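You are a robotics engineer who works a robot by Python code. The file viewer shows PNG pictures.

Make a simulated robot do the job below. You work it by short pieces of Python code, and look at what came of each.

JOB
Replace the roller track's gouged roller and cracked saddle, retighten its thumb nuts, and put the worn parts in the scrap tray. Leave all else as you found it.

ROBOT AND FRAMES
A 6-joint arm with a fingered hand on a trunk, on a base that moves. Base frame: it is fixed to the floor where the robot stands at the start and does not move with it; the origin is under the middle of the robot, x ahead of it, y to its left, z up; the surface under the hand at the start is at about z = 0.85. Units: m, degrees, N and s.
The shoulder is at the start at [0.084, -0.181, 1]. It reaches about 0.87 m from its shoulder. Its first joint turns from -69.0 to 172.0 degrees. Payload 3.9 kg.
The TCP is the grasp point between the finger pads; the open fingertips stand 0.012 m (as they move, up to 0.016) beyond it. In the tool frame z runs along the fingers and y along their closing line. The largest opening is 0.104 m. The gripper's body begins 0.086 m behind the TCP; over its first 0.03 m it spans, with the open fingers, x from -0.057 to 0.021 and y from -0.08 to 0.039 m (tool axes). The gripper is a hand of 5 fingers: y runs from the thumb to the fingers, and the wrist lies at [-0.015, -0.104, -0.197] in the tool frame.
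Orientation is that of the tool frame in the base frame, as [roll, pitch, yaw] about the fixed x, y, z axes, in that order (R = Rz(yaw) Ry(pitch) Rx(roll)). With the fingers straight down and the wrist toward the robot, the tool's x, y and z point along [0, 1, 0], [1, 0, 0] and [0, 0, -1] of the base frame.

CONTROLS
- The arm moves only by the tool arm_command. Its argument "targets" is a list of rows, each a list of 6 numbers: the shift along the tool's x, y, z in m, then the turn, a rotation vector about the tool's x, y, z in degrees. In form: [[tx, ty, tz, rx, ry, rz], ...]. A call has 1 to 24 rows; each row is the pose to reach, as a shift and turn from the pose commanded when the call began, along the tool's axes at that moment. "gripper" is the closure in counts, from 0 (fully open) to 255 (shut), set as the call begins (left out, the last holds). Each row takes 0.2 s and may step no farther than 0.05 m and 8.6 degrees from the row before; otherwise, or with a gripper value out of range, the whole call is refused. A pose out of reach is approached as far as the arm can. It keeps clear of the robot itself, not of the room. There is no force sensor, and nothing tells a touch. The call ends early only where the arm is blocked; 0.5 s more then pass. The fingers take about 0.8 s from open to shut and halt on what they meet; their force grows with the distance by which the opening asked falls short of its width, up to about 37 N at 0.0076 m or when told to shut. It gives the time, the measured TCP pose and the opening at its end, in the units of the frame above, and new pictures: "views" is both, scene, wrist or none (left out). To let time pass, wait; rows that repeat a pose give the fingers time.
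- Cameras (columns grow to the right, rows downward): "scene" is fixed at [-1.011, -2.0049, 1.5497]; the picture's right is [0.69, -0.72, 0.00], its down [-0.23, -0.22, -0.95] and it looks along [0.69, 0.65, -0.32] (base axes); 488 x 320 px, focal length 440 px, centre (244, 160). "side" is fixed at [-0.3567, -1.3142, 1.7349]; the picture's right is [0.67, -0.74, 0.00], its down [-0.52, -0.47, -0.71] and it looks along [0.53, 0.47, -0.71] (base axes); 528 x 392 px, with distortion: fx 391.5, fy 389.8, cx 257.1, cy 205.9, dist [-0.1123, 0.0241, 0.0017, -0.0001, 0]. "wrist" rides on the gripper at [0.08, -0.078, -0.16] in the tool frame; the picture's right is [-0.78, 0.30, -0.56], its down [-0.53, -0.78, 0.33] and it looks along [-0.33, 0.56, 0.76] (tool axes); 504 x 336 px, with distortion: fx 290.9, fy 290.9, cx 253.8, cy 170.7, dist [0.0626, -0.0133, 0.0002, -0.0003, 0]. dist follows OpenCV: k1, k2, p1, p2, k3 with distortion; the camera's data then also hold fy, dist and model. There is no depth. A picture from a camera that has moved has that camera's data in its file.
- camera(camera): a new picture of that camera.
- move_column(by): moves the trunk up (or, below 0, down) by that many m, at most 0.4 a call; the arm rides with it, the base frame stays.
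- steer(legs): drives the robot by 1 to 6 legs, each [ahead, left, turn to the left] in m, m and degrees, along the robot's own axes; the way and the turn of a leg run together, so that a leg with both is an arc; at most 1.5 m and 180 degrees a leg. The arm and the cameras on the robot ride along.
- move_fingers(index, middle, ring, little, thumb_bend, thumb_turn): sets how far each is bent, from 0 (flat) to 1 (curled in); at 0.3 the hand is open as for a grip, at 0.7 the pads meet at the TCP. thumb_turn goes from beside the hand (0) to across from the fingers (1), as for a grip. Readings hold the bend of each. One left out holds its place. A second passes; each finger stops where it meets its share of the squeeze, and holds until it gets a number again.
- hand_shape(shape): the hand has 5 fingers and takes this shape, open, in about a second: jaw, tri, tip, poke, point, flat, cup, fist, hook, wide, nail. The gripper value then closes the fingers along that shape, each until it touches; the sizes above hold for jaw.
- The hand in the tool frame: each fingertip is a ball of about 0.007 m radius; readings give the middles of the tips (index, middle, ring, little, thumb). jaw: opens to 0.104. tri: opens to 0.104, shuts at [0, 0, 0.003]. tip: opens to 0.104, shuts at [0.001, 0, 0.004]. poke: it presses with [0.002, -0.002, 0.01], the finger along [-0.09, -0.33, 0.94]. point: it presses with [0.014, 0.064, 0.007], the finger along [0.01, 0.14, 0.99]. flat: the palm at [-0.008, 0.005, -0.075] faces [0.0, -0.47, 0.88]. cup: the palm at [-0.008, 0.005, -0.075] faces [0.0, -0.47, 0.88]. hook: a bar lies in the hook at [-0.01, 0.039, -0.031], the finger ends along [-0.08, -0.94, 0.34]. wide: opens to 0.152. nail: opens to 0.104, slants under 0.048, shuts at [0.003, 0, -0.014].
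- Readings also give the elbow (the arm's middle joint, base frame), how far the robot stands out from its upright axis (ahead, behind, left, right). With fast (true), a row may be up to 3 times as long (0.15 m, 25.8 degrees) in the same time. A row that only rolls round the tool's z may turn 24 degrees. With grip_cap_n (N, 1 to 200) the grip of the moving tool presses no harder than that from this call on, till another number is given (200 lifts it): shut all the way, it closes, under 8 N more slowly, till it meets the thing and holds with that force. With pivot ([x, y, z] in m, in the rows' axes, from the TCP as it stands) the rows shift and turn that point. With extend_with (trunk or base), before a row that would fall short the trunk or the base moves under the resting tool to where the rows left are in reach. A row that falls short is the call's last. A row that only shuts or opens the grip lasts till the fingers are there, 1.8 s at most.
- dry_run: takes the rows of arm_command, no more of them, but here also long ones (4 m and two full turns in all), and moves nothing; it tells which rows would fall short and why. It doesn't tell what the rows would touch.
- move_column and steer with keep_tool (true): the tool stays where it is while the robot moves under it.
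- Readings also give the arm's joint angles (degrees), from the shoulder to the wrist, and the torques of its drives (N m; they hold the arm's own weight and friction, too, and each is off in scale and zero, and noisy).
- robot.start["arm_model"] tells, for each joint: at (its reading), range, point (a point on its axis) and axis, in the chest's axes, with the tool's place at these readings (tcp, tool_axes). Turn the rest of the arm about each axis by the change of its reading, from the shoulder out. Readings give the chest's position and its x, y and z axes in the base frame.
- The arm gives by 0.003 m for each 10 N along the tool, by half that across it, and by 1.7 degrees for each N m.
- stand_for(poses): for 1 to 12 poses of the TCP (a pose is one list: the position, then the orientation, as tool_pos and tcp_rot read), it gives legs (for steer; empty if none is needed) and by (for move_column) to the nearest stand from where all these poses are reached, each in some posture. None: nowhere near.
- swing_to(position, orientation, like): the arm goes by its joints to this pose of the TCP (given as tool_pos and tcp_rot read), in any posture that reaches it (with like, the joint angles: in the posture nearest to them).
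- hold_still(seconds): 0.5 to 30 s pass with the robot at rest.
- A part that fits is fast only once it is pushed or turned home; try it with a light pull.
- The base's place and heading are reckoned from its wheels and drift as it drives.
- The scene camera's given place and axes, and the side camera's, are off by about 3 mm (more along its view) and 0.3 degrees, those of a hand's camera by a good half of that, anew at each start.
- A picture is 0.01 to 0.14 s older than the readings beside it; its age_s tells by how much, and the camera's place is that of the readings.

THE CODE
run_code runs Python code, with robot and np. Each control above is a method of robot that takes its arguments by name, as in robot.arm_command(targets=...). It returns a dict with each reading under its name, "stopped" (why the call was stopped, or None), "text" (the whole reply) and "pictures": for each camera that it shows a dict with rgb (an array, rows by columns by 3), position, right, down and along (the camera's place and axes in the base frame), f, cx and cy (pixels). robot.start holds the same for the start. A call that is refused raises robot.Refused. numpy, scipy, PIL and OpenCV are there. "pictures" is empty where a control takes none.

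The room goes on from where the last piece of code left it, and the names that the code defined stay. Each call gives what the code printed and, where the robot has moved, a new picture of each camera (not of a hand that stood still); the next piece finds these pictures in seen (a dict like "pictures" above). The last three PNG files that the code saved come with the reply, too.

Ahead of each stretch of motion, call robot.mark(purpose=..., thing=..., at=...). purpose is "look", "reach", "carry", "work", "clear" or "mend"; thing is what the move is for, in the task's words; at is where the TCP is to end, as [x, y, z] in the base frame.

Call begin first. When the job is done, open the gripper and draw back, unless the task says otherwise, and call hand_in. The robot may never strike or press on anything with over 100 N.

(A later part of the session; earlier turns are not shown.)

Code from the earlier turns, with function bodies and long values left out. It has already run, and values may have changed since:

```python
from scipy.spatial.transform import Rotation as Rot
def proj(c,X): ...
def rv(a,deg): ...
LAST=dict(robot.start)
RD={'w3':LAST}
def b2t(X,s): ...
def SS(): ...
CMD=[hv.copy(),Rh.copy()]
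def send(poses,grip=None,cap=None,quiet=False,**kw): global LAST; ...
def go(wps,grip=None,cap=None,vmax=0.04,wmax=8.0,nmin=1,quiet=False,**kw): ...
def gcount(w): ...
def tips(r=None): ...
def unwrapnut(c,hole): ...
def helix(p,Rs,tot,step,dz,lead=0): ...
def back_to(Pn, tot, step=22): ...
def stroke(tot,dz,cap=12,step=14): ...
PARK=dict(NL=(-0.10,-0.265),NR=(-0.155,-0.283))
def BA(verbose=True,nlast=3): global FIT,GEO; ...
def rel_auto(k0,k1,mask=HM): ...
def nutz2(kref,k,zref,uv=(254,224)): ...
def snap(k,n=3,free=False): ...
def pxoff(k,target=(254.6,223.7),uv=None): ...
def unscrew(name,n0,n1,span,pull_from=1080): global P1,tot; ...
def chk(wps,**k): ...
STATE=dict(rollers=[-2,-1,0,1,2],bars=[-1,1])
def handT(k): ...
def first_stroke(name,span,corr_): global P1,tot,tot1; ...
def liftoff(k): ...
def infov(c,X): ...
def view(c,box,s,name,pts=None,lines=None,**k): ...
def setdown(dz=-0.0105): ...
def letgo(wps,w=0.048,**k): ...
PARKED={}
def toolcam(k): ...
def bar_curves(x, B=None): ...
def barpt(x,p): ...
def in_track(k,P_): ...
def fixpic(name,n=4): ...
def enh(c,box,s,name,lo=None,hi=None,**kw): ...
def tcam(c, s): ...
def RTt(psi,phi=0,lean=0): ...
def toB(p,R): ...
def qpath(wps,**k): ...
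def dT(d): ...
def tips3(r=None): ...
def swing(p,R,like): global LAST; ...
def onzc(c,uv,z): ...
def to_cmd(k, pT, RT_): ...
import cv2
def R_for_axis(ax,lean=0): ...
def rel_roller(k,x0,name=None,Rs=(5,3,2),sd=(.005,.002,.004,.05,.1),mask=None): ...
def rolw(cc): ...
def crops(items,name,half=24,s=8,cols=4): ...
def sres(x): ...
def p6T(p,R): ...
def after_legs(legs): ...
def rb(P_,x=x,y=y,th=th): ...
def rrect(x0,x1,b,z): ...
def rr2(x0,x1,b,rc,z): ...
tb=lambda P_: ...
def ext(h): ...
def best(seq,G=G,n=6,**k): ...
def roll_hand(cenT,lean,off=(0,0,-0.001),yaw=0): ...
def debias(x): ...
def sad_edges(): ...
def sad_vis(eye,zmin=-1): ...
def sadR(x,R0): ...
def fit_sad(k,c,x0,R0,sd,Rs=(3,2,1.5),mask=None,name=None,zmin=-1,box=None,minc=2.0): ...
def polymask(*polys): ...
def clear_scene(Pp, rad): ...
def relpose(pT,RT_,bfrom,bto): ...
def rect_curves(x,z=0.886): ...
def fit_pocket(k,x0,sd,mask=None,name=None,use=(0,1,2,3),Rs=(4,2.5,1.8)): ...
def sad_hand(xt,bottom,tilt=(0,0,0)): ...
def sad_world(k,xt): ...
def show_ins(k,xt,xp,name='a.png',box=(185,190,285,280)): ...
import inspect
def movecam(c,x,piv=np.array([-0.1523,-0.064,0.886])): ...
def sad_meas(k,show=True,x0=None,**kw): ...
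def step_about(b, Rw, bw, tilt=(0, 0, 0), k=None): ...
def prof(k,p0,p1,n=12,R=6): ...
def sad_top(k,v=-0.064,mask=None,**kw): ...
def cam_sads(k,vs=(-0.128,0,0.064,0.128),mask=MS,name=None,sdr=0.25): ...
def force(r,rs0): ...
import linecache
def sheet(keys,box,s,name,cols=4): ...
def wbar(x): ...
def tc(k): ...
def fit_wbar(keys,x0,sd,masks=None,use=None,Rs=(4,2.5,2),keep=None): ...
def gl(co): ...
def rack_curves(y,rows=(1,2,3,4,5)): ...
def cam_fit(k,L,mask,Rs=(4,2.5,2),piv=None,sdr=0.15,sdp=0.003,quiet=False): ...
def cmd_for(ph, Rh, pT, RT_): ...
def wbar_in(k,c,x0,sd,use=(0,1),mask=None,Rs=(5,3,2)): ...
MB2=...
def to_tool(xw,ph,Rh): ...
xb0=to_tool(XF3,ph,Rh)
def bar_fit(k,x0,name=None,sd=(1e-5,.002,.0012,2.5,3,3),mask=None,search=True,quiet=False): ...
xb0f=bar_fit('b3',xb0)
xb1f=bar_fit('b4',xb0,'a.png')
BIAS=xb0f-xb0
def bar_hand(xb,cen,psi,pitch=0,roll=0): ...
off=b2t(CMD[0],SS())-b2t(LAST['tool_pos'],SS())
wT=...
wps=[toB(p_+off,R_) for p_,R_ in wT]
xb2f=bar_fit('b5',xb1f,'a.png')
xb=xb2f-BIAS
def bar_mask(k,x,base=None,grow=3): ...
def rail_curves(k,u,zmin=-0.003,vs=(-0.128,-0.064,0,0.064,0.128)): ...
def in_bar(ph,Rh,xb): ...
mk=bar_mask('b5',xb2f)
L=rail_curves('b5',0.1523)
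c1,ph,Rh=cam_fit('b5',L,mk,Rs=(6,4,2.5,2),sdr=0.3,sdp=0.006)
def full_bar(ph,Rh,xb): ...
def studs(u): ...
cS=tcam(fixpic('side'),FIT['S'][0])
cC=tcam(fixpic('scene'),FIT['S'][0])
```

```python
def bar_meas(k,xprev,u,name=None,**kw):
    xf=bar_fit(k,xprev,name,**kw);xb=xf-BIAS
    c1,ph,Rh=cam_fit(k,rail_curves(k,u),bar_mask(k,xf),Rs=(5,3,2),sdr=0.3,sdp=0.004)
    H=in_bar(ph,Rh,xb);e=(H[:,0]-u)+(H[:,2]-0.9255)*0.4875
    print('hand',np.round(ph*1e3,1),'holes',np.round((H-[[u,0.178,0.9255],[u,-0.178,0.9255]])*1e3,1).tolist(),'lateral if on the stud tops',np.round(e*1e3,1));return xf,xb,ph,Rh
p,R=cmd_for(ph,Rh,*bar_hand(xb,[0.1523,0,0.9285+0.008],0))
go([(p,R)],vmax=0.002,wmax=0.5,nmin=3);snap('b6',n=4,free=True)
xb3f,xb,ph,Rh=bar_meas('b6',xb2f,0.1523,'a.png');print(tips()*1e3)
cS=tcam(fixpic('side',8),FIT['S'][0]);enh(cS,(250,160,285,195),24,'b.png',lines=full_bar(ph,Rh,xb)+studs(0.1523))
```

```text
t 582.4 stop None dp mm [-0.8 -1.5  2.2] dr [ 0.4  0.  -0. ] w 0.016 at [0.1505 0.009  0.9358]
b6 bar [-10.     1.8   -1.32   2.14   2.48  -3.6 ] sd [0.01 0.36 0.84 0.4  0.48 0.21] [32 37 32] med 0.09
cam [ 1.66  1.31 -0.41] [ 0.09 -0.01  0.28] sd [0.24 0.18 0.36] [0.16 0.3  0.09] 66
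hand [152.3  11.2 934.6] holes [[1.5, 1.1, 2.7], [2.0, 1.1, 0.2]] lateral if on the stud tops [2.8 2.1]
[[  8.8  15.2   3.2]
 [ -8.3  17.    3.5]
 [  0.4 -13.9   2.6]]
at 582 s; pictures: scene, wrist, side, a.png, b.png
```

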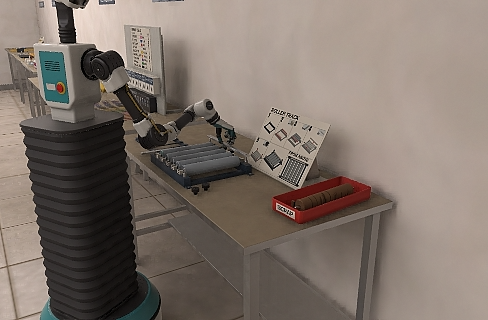

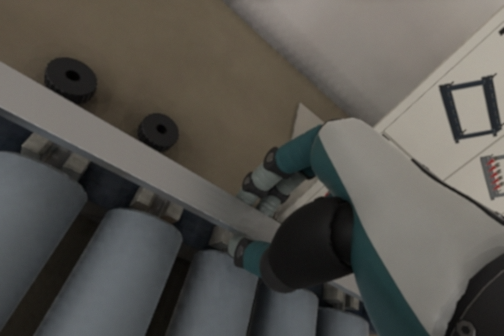

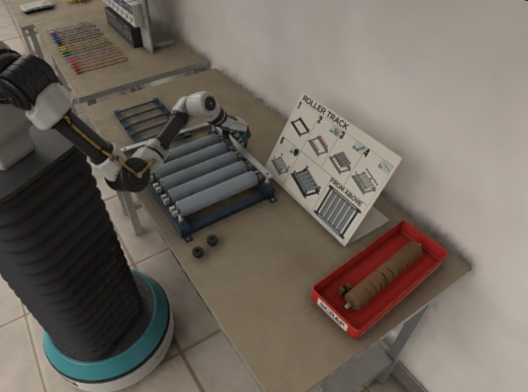

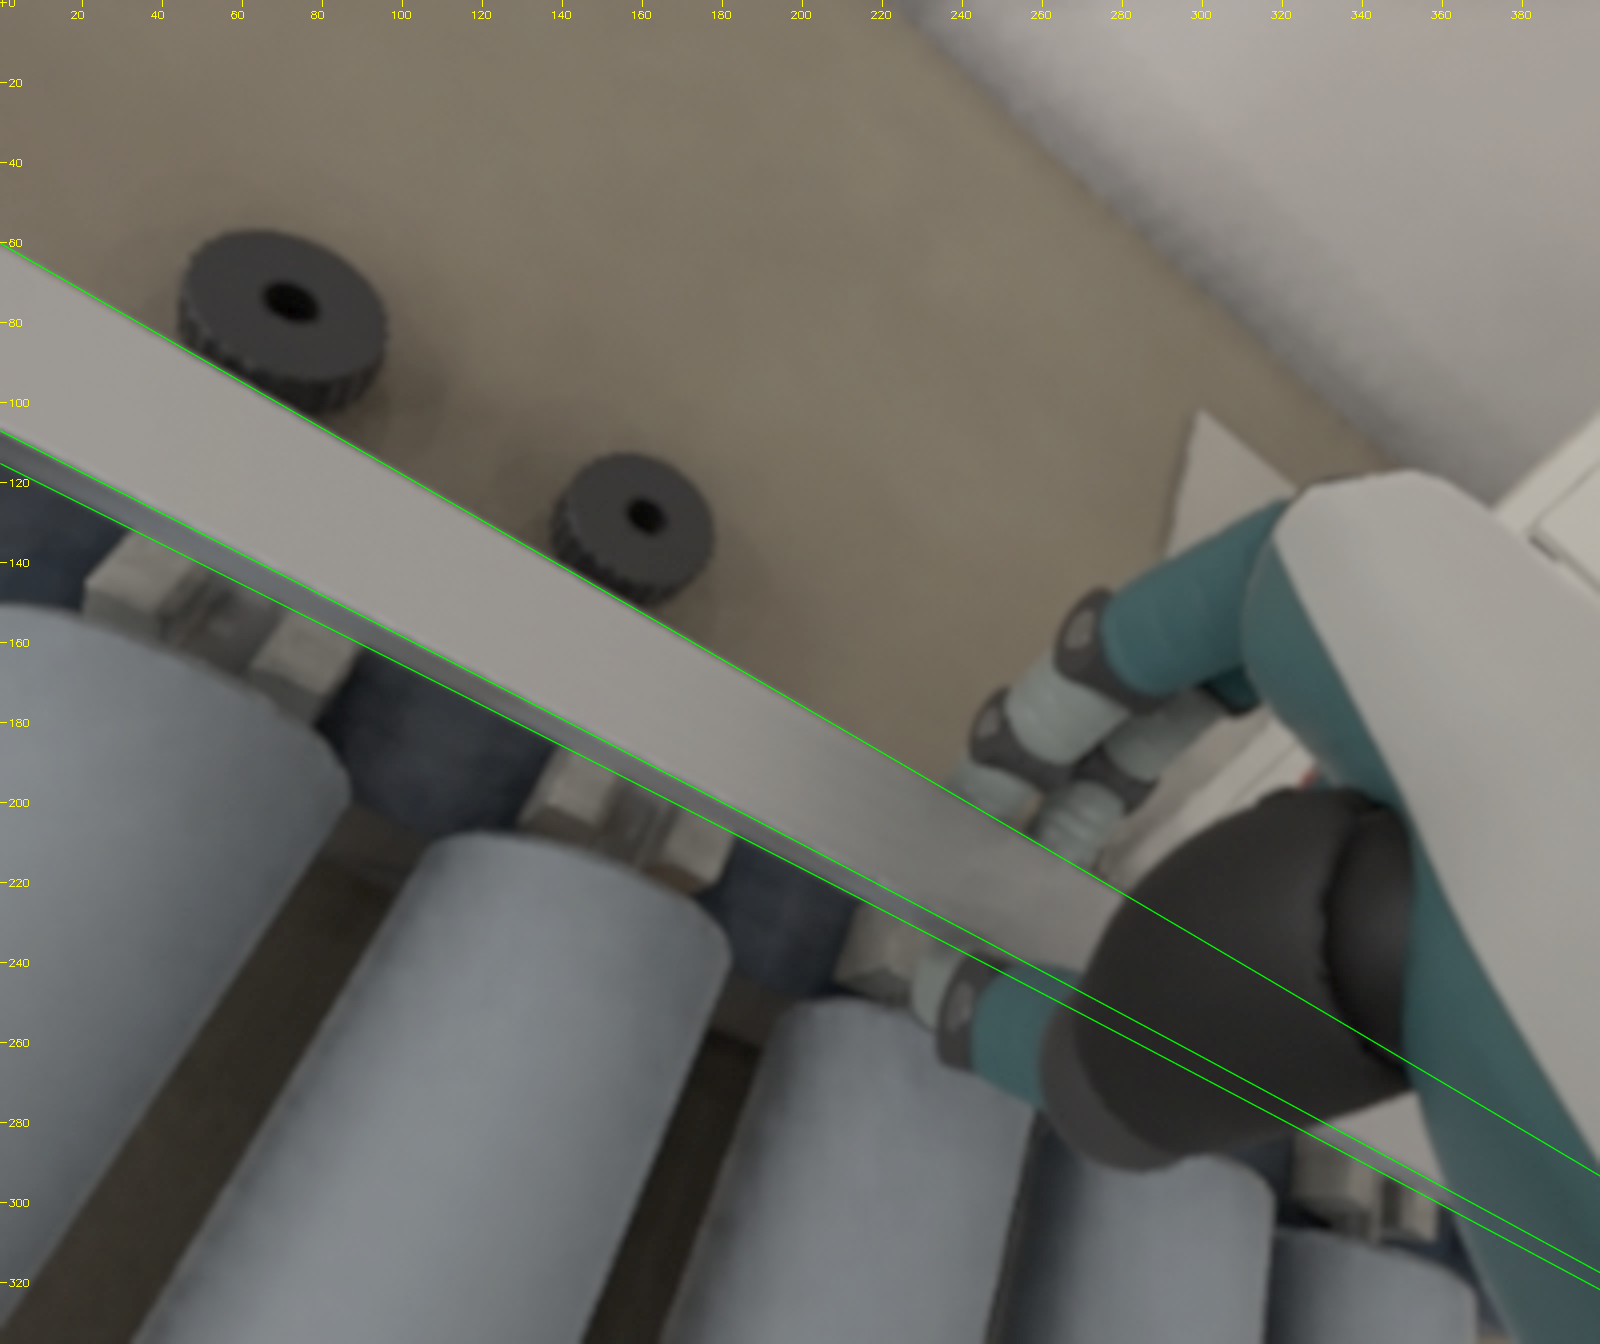

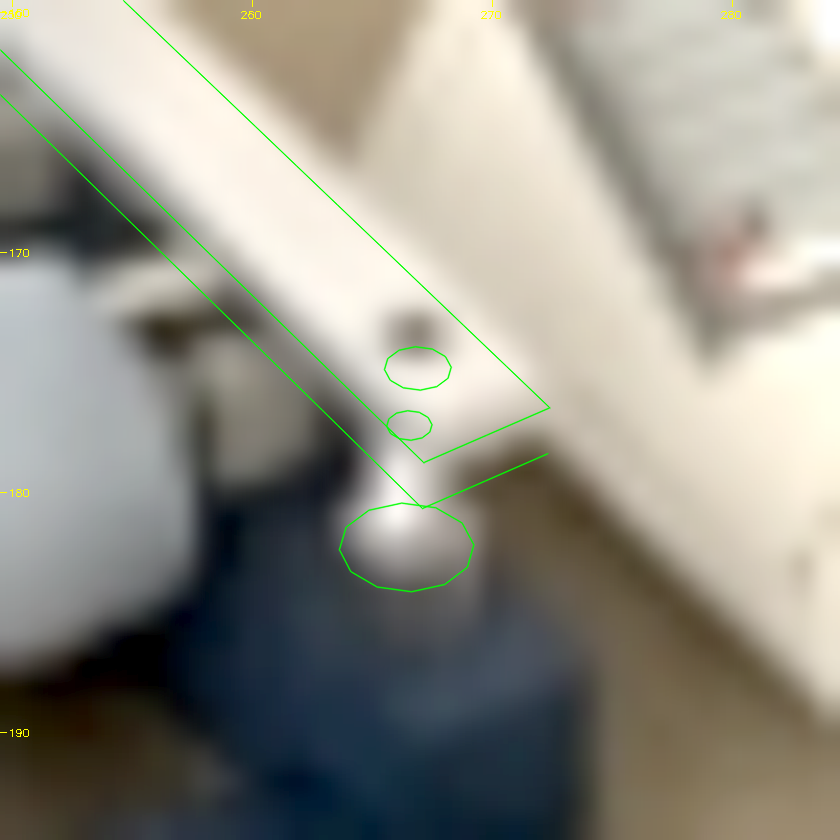

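```python
p1=CMD[0]+dT([-0.0008,-0.0010,0]);R1=rv([0,0,1],0.08)@CMD[1]
send([(p1+[0,0,-d],R1) for d in (0.0005,0.002,0.0035,0.005,0.0058)]);snap('b7',n=4,free=False)
xb4f,xb,ph,Rh=bar_meas('b7',xb3f,0.1523,'a.png');print(tips()*1e3,force(LAST,[RD['b6'],RD['b5']])[0])
cS=tcam(fixpic('side',8),FIT['S'][0]);enh(cS,(250,160,285,195),24,'b.png',lines=studs(0.1523)+full_bar(*bar_hand(np.zeros(6),[0.1523,0,0.9335],0),np.zeros(6)))
```

```text
t 583.7 stop None dp mm [-0.5  1.3  1.5] dr [ 0.4 -0.1 -0.2] w 0.016 at [0.1492 0.0108 0.9293]
b7 bar [-10.     1.99  -0.9    2.42   3.36  -3.73] sd [0.01 0.35 0.8  0.38 0.47 0.2 ] [32 37 34] med 0.09
cam [ 2.07  0.48 -0.3 ] [-0.12 -0.01  0.32] sd [0.31 0.24 0.58] [0.22 0.3  0.12] 42
hand [151.9  10.6 929. ] holes [[0.7, 0.5, -0.7], [2.2, 0.6, -8.3]] lateral if on the stud tops [ 0.3 -1.8]
[[  8.8  15.2   3.2]
 [ -8.3  17.    3.5]
 [  0.4 -13.9   2.6]] [0.7 0.3 1.3]
at 584 s; pictures: scene, wrist, side, a.png, b.png
```

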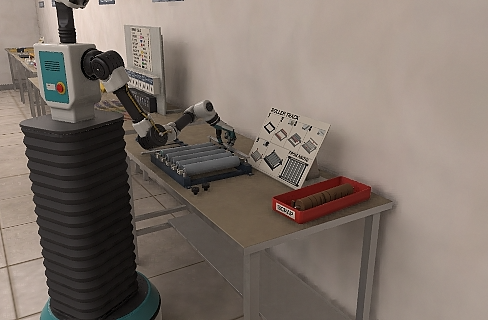

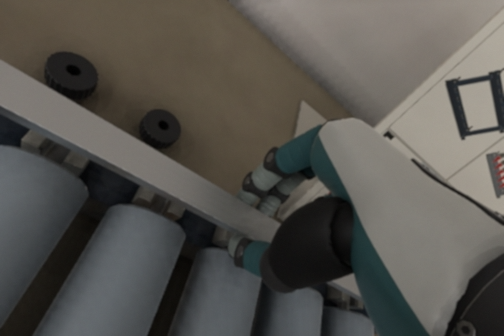

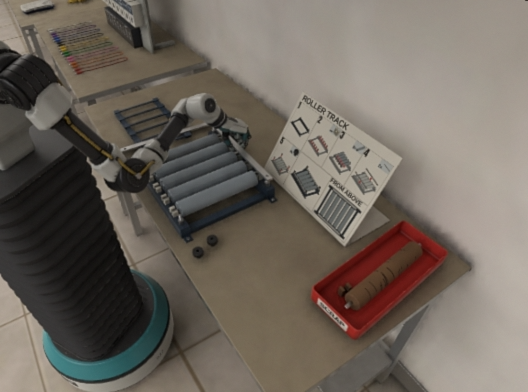

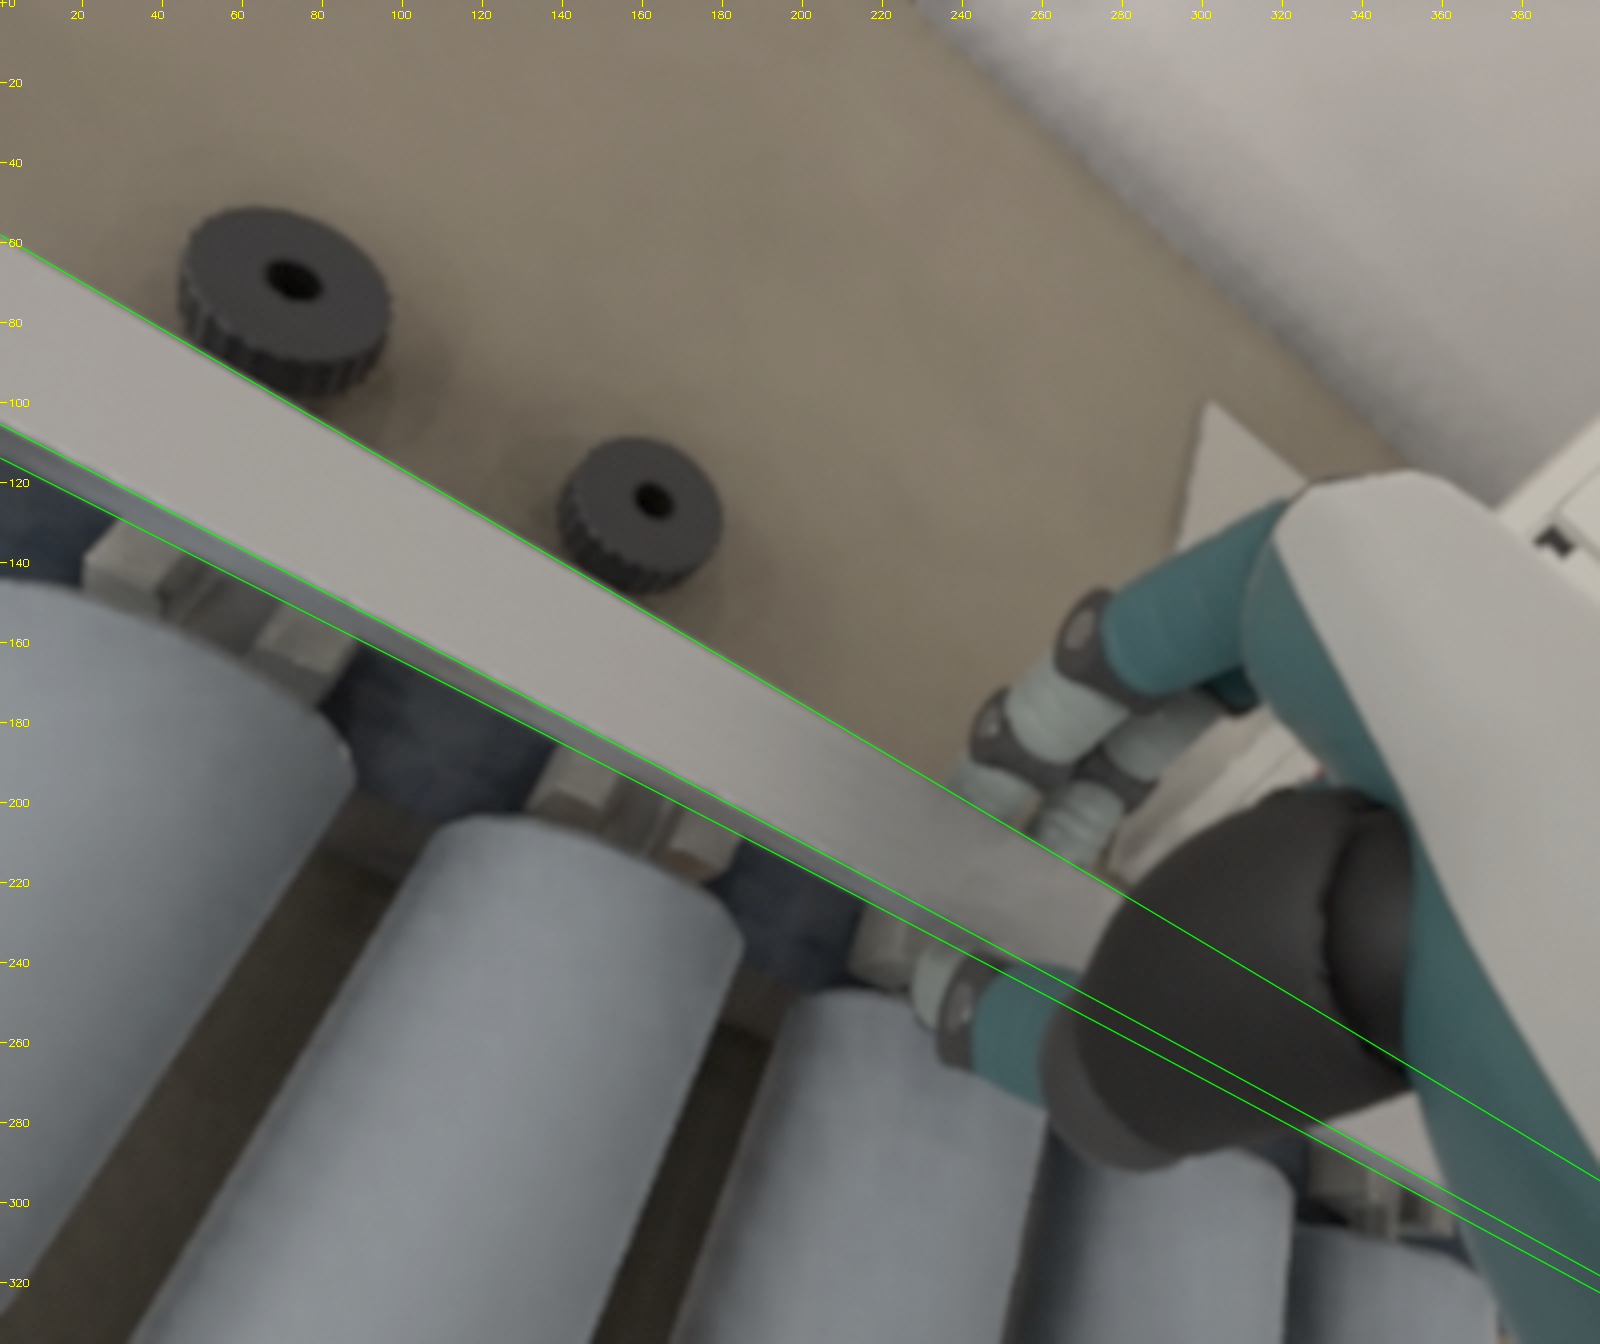

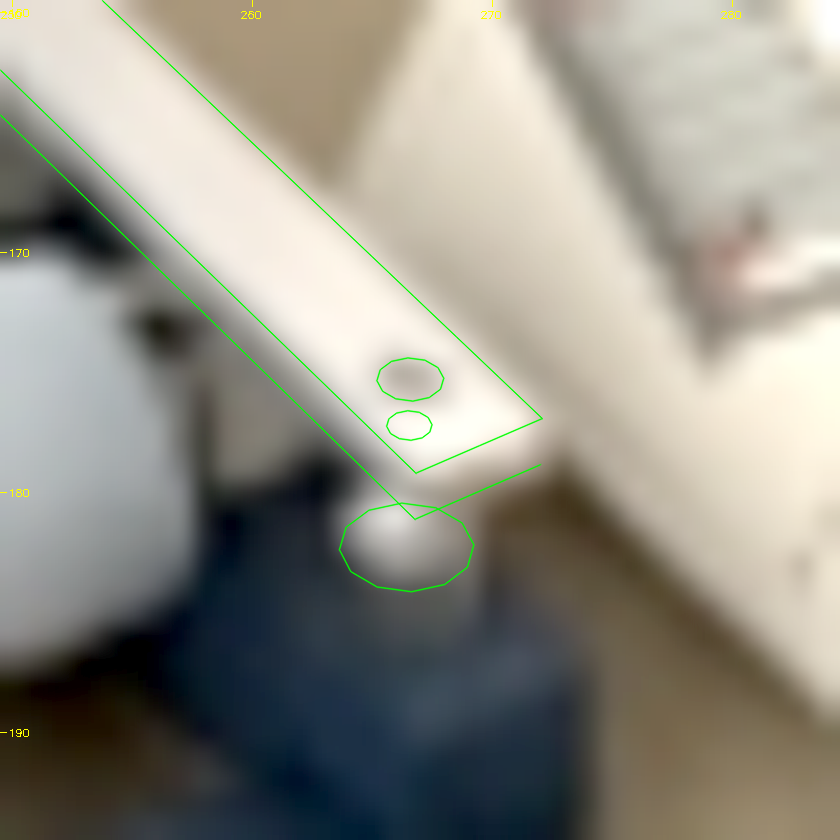

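```python
Uax_=dT([1,0,0]);p0=CMD[0].copy();R0_=CMD[1].copy()
send([(p0+dT([du,0,dz]),rv([0,0,1],yw)@rv(Uax_,-pt)@R0_) for du,dz,yw,pt in ((0,-0.0006,0.05,0.2),(-0.0002,-0.0012,0.12,0.45),(-0.0002,-0.0016,0.12,0.6))]);snap('b8',n=4,free=False)
xb5f,xb,ph,Rh=bar_meas('b8',xb4f,0.1523,'a.png');print(tips()*1e3,force(LAST,[RD['b6'],RD['b5']])[0])
cS=tcam(fixpic('side',8),FIT['S'][0]);enh(cS,(250,160,285,195),24,'b.png',lines=studs(0.1523)+full_bar(*bar_hand(np.zeros(6),[0.1523,0,0.9335],0),np.zeros(6)))
```

```text
t 584.7 stop None dp mm [ 1.2 -0.4  1.7] dr [0.5 0.  0.4] w 0.016 at [0.1511 0.0097 0.9279]
b8 bar [-10.     2.3   -0.55   2.31   3.33  -3.52] sd [0.01 0.34 0.79 0.39 0.46 0.2 ] [32 38 34] med 0.1
cam [ 1.13  0.97 -0.02] [ 0.06 -0.   -0.17] sd [0.32 0.25 0.65] [0.23 0.3  0.12] 35
hand [151.5  10.6 927.8] holes [[1.0, 0.5, -3.5], [1.8, 0.6, -8.5]] lateral if on the stud tops [-0.7 -2.3]
[[  8.8  15.2   3.2]
 [ -8.3  17.    3.5]
 [  0.4 -13.9   2.6]] [1.9 0.8 1.7]
at 585 s; pictures: scene, wrist, side, a.png, b.png
```

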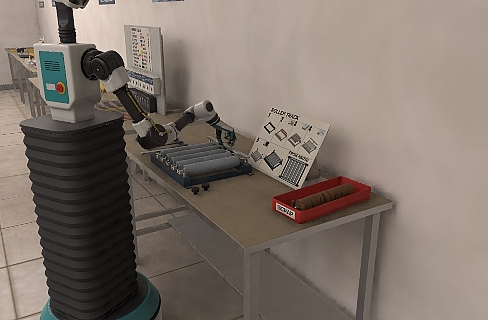

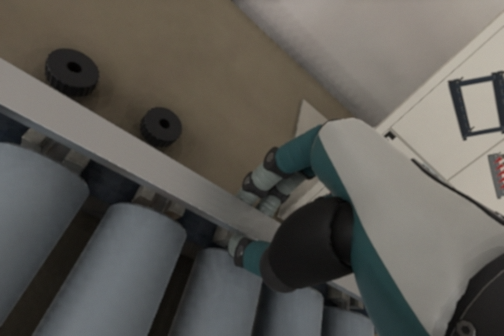

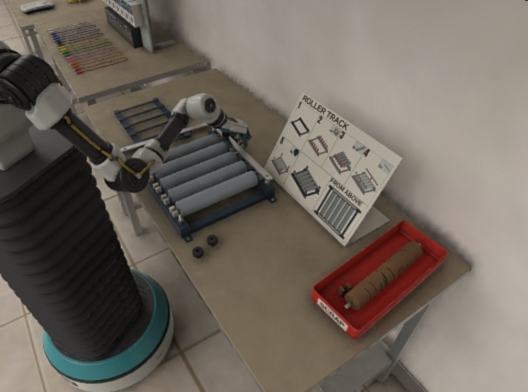

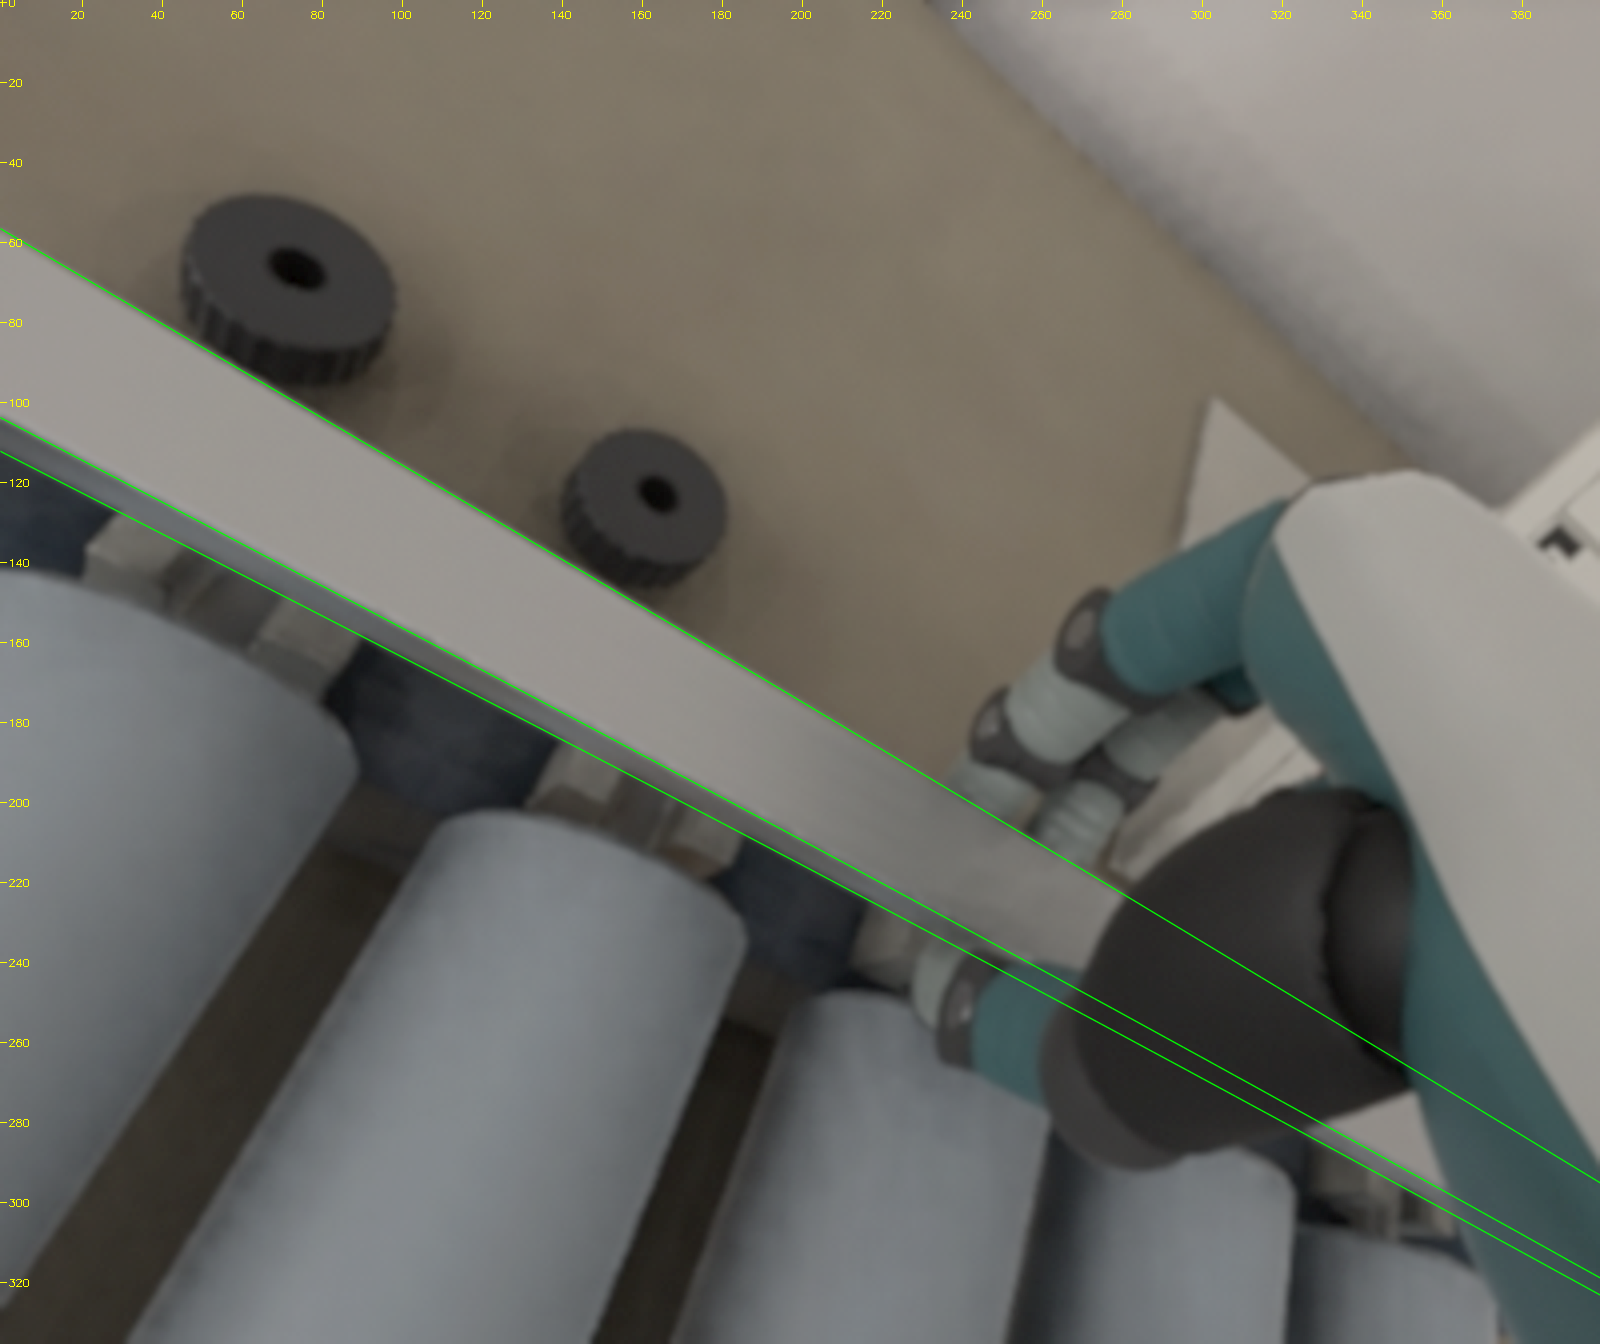

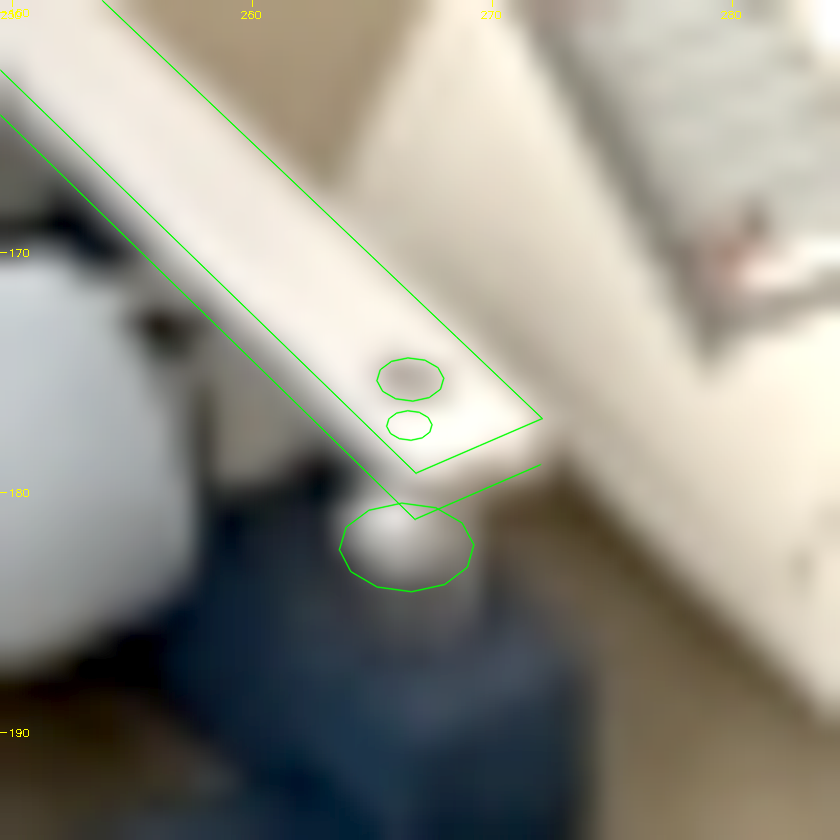

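```python
p0=CMD[0].copy();R0_=CMD[1].copy()
send([(p0+[0,0,-0.001],R0_),(p0+[0,0,-0.002],R0_)]);snap('b9',n=2,free=False)
xb6f,xb,ph,Rh=bar_meas('b9',xb5f,0.1523);print(force(LAST,[RD['b6'],RD['b5']])[0])
robot.mark(purpose='clear',thing='far keeper bar',at=(p0+[0,0,0.03]).tolist())
send([(p0+[0,0,d],R0_) for d in (-0.001,0.0,0.002,0.012,0.028)],grip=gcount(0.040));snap('b10',n=3,free=True)
c1=tc('b10');seat=full_bar(*bar_hand(np.zeros(6),[0.1523,0,0.912],0),np.zeros(6))
view(c1,(0,0,400,336),4,'a.png',lines=seat+studs(0.1523),ticks=20)
cS=tcam(fixpic('side',4),FIT['S'][0]);enh(cS,(200,105,285,200),12,'b.png',lines=studs(0.1523)+seat)
```

```text
t 585.3 stop None dp mm [-1.3 -0.4  2. ] dr [0.5 0.  0.4] w 0.0162 at [0.1487 0.009  0.9262]
b9 bar [-10.     2.29  -0.39   1.6    4.87  -3.65] sd [0.01 0.34 0.77 0.39 0.46 0.2 ] [32 38 37] med 0.11
cam [ 1.13 -0.51  1.98] [-0.03 -0.    0.11] sd [0.41 0.21 0.76] [0.28 0.3  0.17] 31
hand [150.6   8.8 928.9] holes [[-1.0, -1.2, 1.8], [2.3, -0.9, -11.9]] lateral if on the stud tops [-0.1 -3.5]
[1.2 0.2 4.9]
t 586.8 stop None dp mm [-1.6  0.2  2. ] dr [0.5 0.  0.4] w 0.0419 at [0.1483 0.0095 0.9562]
at 587 s; pictures: scene, wrist, side, a.png, b.png
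```

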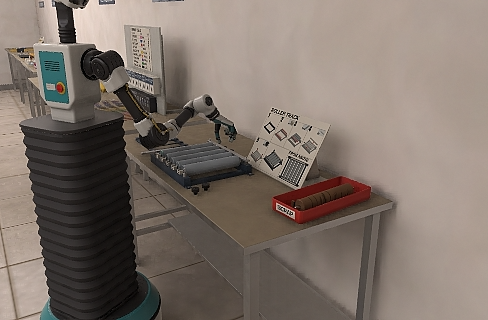

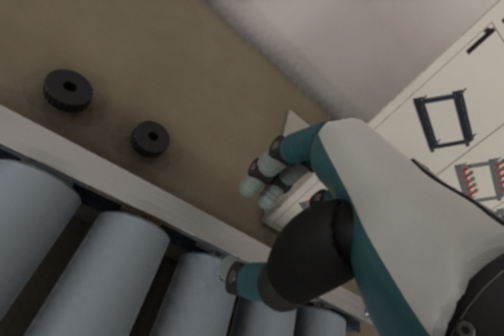

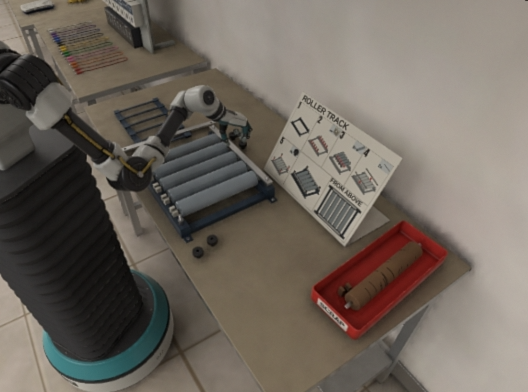

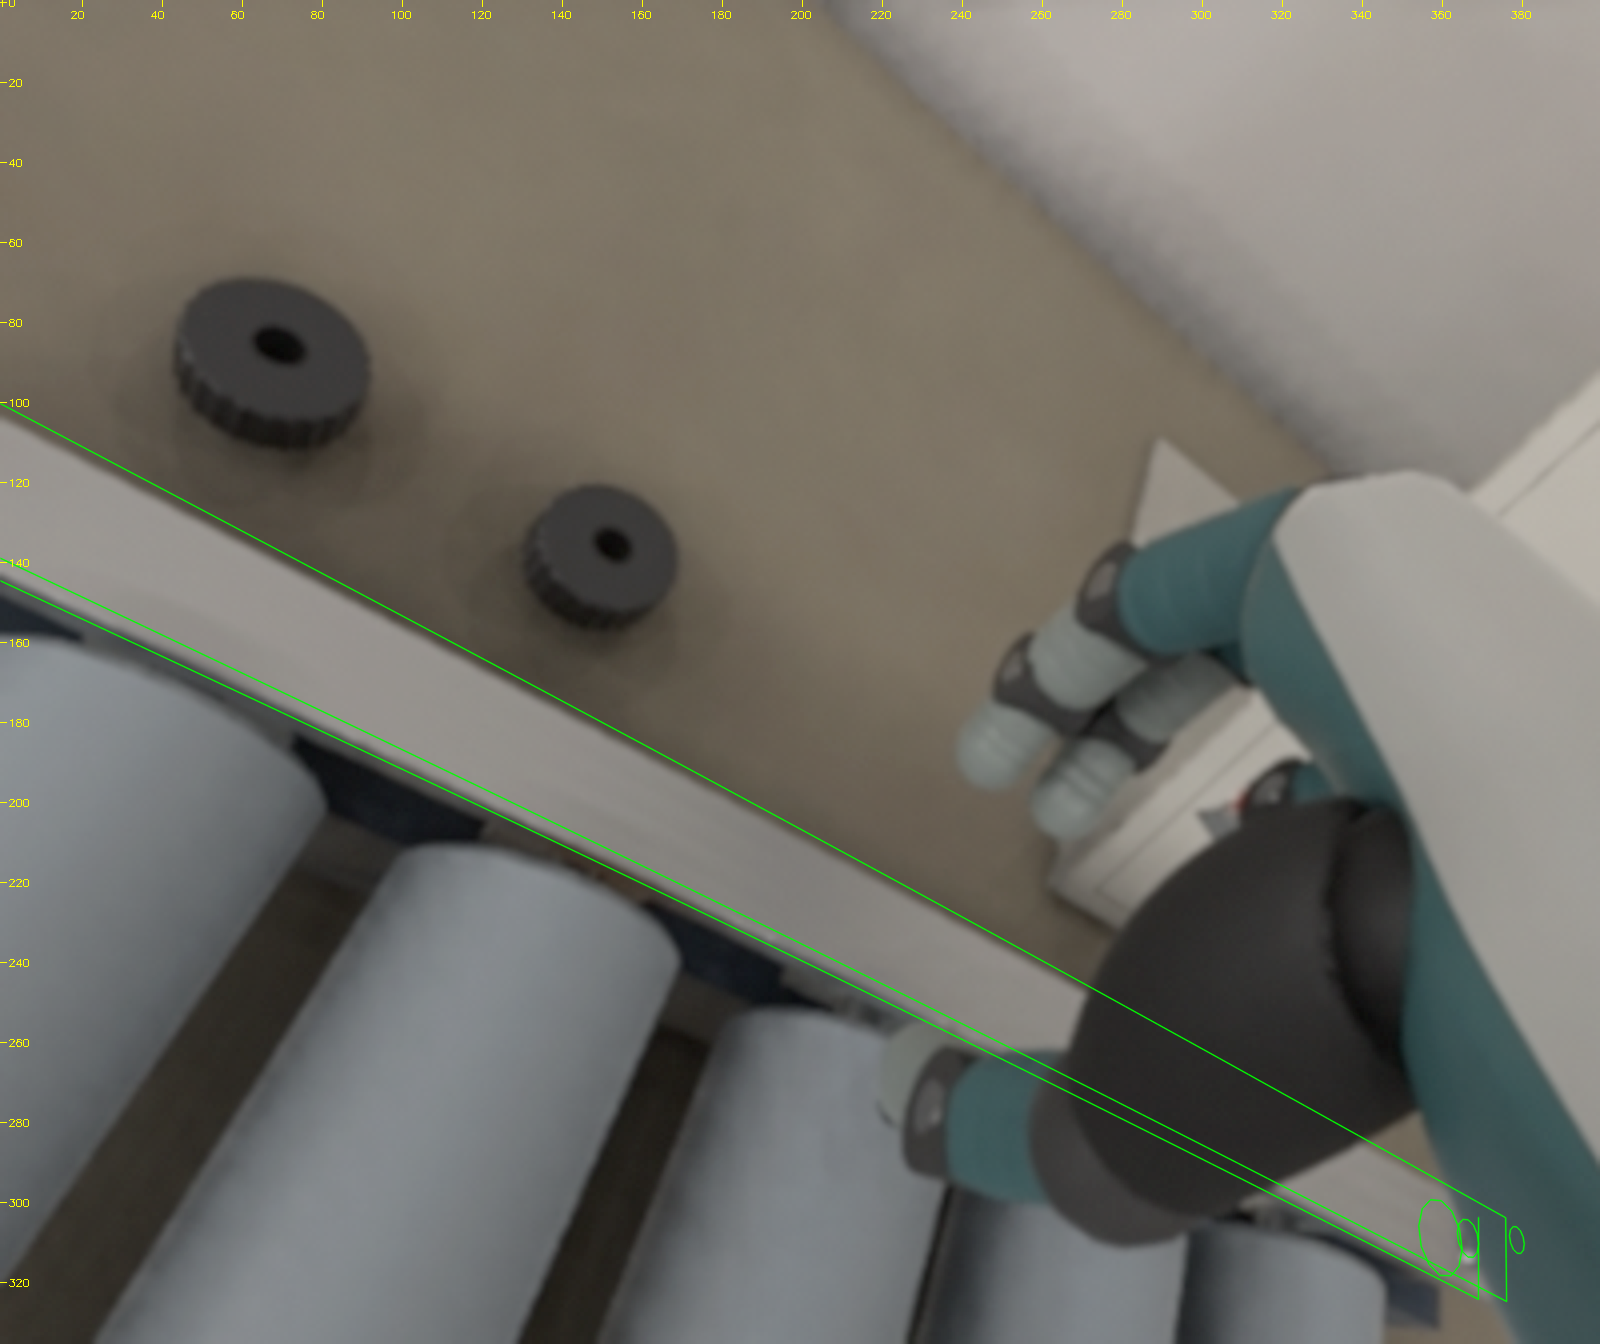

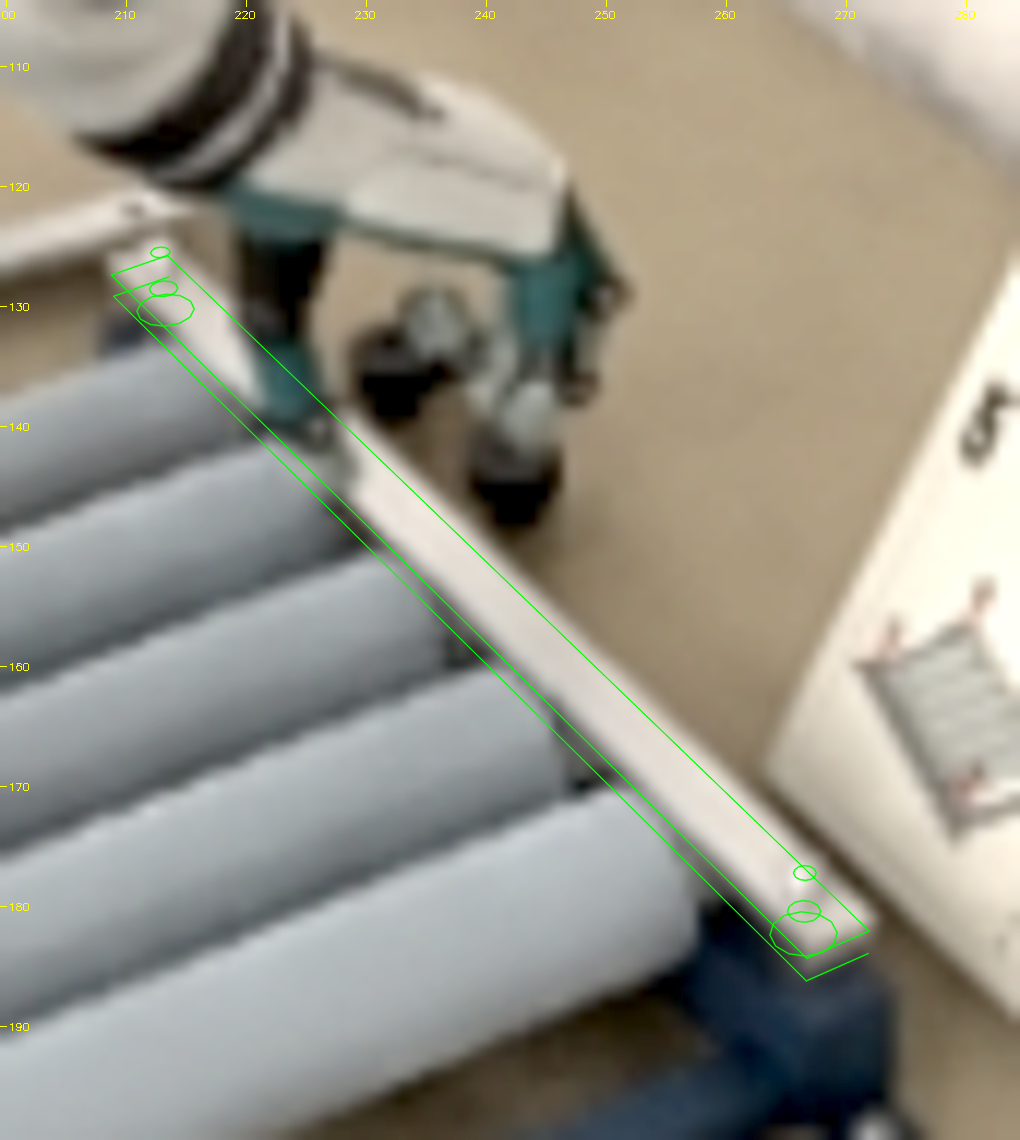

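```python
STATE['bars']=[1]
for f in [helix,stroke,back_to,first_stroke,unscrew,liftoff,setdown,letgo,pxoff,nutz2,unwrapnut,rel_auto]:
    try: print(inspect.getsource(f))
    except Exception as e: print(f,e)
print(PARK,PARKED)
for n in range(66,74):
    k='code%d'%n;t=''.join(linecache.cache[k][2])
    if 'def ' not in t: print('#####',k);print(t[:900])
```

```text
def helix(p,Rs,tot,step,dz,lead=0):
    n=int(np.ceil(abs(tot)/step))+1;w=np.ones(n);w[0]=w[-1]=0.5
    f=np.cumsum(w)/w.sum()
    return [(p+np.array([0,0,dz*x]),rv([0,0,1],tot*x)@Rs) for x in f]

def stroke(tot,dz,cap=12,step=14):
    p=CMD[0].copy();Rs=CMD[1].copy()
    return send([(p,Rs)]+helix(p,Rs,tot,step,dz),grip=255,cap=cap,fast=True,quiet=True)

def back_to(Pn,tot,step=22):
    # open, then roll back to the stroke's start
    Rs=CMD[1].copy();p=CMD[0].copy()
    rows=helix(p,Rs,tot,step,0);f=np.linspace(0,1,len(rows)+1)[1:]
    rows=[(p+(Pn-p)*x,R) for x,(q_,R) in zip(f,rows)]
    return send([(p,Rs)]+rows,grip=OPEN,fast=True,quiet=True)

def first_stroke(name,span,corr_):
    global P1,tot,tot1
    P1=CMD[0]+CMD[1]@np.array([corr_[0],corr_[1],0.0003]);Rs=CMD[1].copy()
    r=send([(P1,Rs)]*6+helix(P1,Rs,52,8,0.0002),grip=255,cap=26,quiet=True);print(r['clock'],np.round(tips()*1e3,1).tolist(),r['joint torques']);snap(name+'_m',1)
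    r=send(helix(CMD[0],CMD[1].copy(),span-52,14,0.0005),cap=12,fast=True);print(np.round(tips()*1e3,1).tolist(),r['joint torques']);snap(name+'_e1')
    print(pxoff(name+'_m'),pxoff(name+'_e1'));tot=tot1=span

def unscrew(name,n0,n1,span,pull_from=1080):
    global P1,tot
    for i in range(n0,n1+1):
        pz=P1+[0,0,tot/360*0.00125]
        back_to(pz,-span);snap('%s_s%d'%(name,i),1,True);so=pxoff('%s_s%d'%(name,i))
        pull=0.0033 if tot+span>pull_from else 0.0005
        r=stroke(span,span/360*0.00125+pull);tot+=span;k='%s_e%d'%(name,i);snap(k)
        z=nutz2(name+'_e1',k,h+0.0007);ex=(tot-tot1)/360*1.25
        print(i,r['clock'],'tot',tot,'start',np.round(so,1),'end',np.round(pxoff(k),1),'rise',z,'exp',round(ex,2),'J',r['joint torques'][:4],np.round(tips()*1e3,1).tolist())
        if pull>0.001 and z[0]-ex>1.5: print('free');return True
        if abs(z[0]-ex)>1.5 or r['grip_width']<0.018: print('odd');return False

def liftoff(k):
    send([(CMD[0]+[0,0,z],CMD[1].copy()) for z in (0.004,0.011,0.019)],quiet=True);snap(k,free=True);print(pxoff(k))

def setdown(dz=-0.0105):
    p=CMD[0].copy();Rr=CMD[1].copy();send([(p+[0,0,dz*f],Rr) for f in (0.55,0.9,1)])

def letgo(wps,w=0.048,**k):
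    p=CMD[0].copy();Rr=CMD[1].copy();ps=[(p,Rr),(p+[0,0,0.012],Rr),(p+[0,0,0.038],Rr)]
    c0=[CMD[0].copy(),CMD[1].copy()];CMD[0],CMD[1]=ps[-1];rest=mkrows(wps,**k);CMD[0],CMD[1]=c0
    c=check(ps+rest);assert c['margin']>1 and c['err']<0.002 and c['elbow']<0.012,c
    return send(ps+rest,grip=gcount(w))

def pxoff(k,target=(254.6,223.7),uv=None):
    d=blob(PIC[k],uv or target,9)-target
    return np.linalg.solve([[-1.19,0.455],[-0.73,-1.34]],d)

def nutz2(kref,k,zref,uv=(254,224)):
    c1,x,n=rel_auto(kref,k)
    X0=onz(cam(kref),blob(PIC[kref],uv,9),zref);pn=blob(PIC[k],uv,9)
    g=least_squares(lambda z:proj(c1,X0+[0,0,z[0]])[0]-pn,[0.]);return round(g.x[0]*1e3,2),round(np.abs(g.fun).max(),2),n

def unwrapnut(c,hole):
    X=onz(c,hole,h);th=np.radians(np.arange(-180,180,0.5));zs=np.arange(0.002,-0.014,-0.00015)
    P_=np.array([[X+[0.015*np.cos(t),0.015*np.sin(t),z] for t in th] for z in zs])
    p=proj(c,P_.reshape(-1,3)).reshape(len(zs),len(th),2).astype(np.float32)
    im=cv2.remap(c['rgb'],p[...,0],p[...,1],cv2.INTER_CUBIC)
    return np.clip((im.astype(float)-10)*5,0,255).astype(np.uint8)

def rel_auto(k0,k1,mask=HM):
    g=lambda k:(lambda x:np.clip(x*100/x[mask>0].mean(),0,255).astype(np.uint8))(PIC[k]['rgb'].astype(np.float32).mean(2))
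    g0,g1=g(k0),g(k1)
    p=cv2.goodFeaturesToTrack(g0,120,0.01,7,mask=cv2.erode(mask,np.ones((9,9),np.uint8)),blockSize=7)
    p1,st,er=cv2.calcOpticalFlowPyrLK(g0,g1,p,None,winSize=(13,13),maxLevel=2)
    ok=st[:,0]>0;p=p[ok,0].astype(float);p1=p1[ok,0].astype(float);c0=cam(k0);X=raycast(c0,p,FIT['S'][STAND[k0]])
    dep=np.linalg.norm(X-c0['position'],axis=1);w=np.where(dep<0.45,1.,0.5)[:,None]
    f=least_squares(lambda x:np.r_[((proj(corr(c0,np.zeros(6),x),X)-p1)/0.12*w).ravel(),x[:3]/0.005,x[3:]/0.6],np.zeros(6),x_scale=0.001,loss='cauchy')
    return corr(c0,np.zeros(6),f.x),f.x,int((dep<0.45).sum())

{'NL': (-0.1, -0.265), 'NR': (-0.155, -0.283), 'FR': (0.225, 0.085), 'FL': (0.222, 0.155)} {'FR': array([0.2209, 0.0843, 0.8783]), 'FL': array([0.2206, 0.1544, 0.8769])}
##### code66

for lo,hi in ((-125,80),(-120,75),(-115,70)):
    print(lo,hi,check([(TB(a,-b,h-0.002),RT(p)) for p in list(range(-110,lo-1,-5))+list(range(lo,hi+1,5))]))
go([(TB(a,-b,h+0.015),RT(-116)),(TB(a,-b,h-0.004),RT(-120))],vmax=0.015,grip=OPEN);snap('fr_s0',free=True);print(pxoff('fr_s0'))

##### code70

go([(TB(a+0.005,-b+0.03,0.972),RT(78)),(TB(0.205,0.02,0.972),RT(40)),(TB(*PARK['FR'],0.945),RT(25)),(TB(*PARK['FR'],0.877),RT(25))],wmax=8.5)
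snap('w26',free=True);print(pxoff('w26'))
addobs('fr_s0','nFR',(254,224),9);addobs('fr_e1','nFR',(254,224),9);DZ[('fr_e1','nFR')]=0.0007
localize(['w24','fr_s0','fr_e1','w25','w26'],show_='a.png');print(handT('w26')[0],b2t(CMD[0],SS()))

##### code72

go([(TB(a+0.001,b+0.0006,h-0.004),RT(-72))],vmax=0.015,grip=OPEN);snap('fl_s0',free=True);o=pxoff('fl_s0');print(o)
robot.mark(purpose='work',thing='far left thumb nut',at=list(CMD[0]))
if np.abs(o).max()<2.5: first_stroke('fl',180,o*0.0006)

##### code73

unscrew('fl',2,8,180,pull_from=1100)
at 587 s; pictures: none, as the robot has not moved
```

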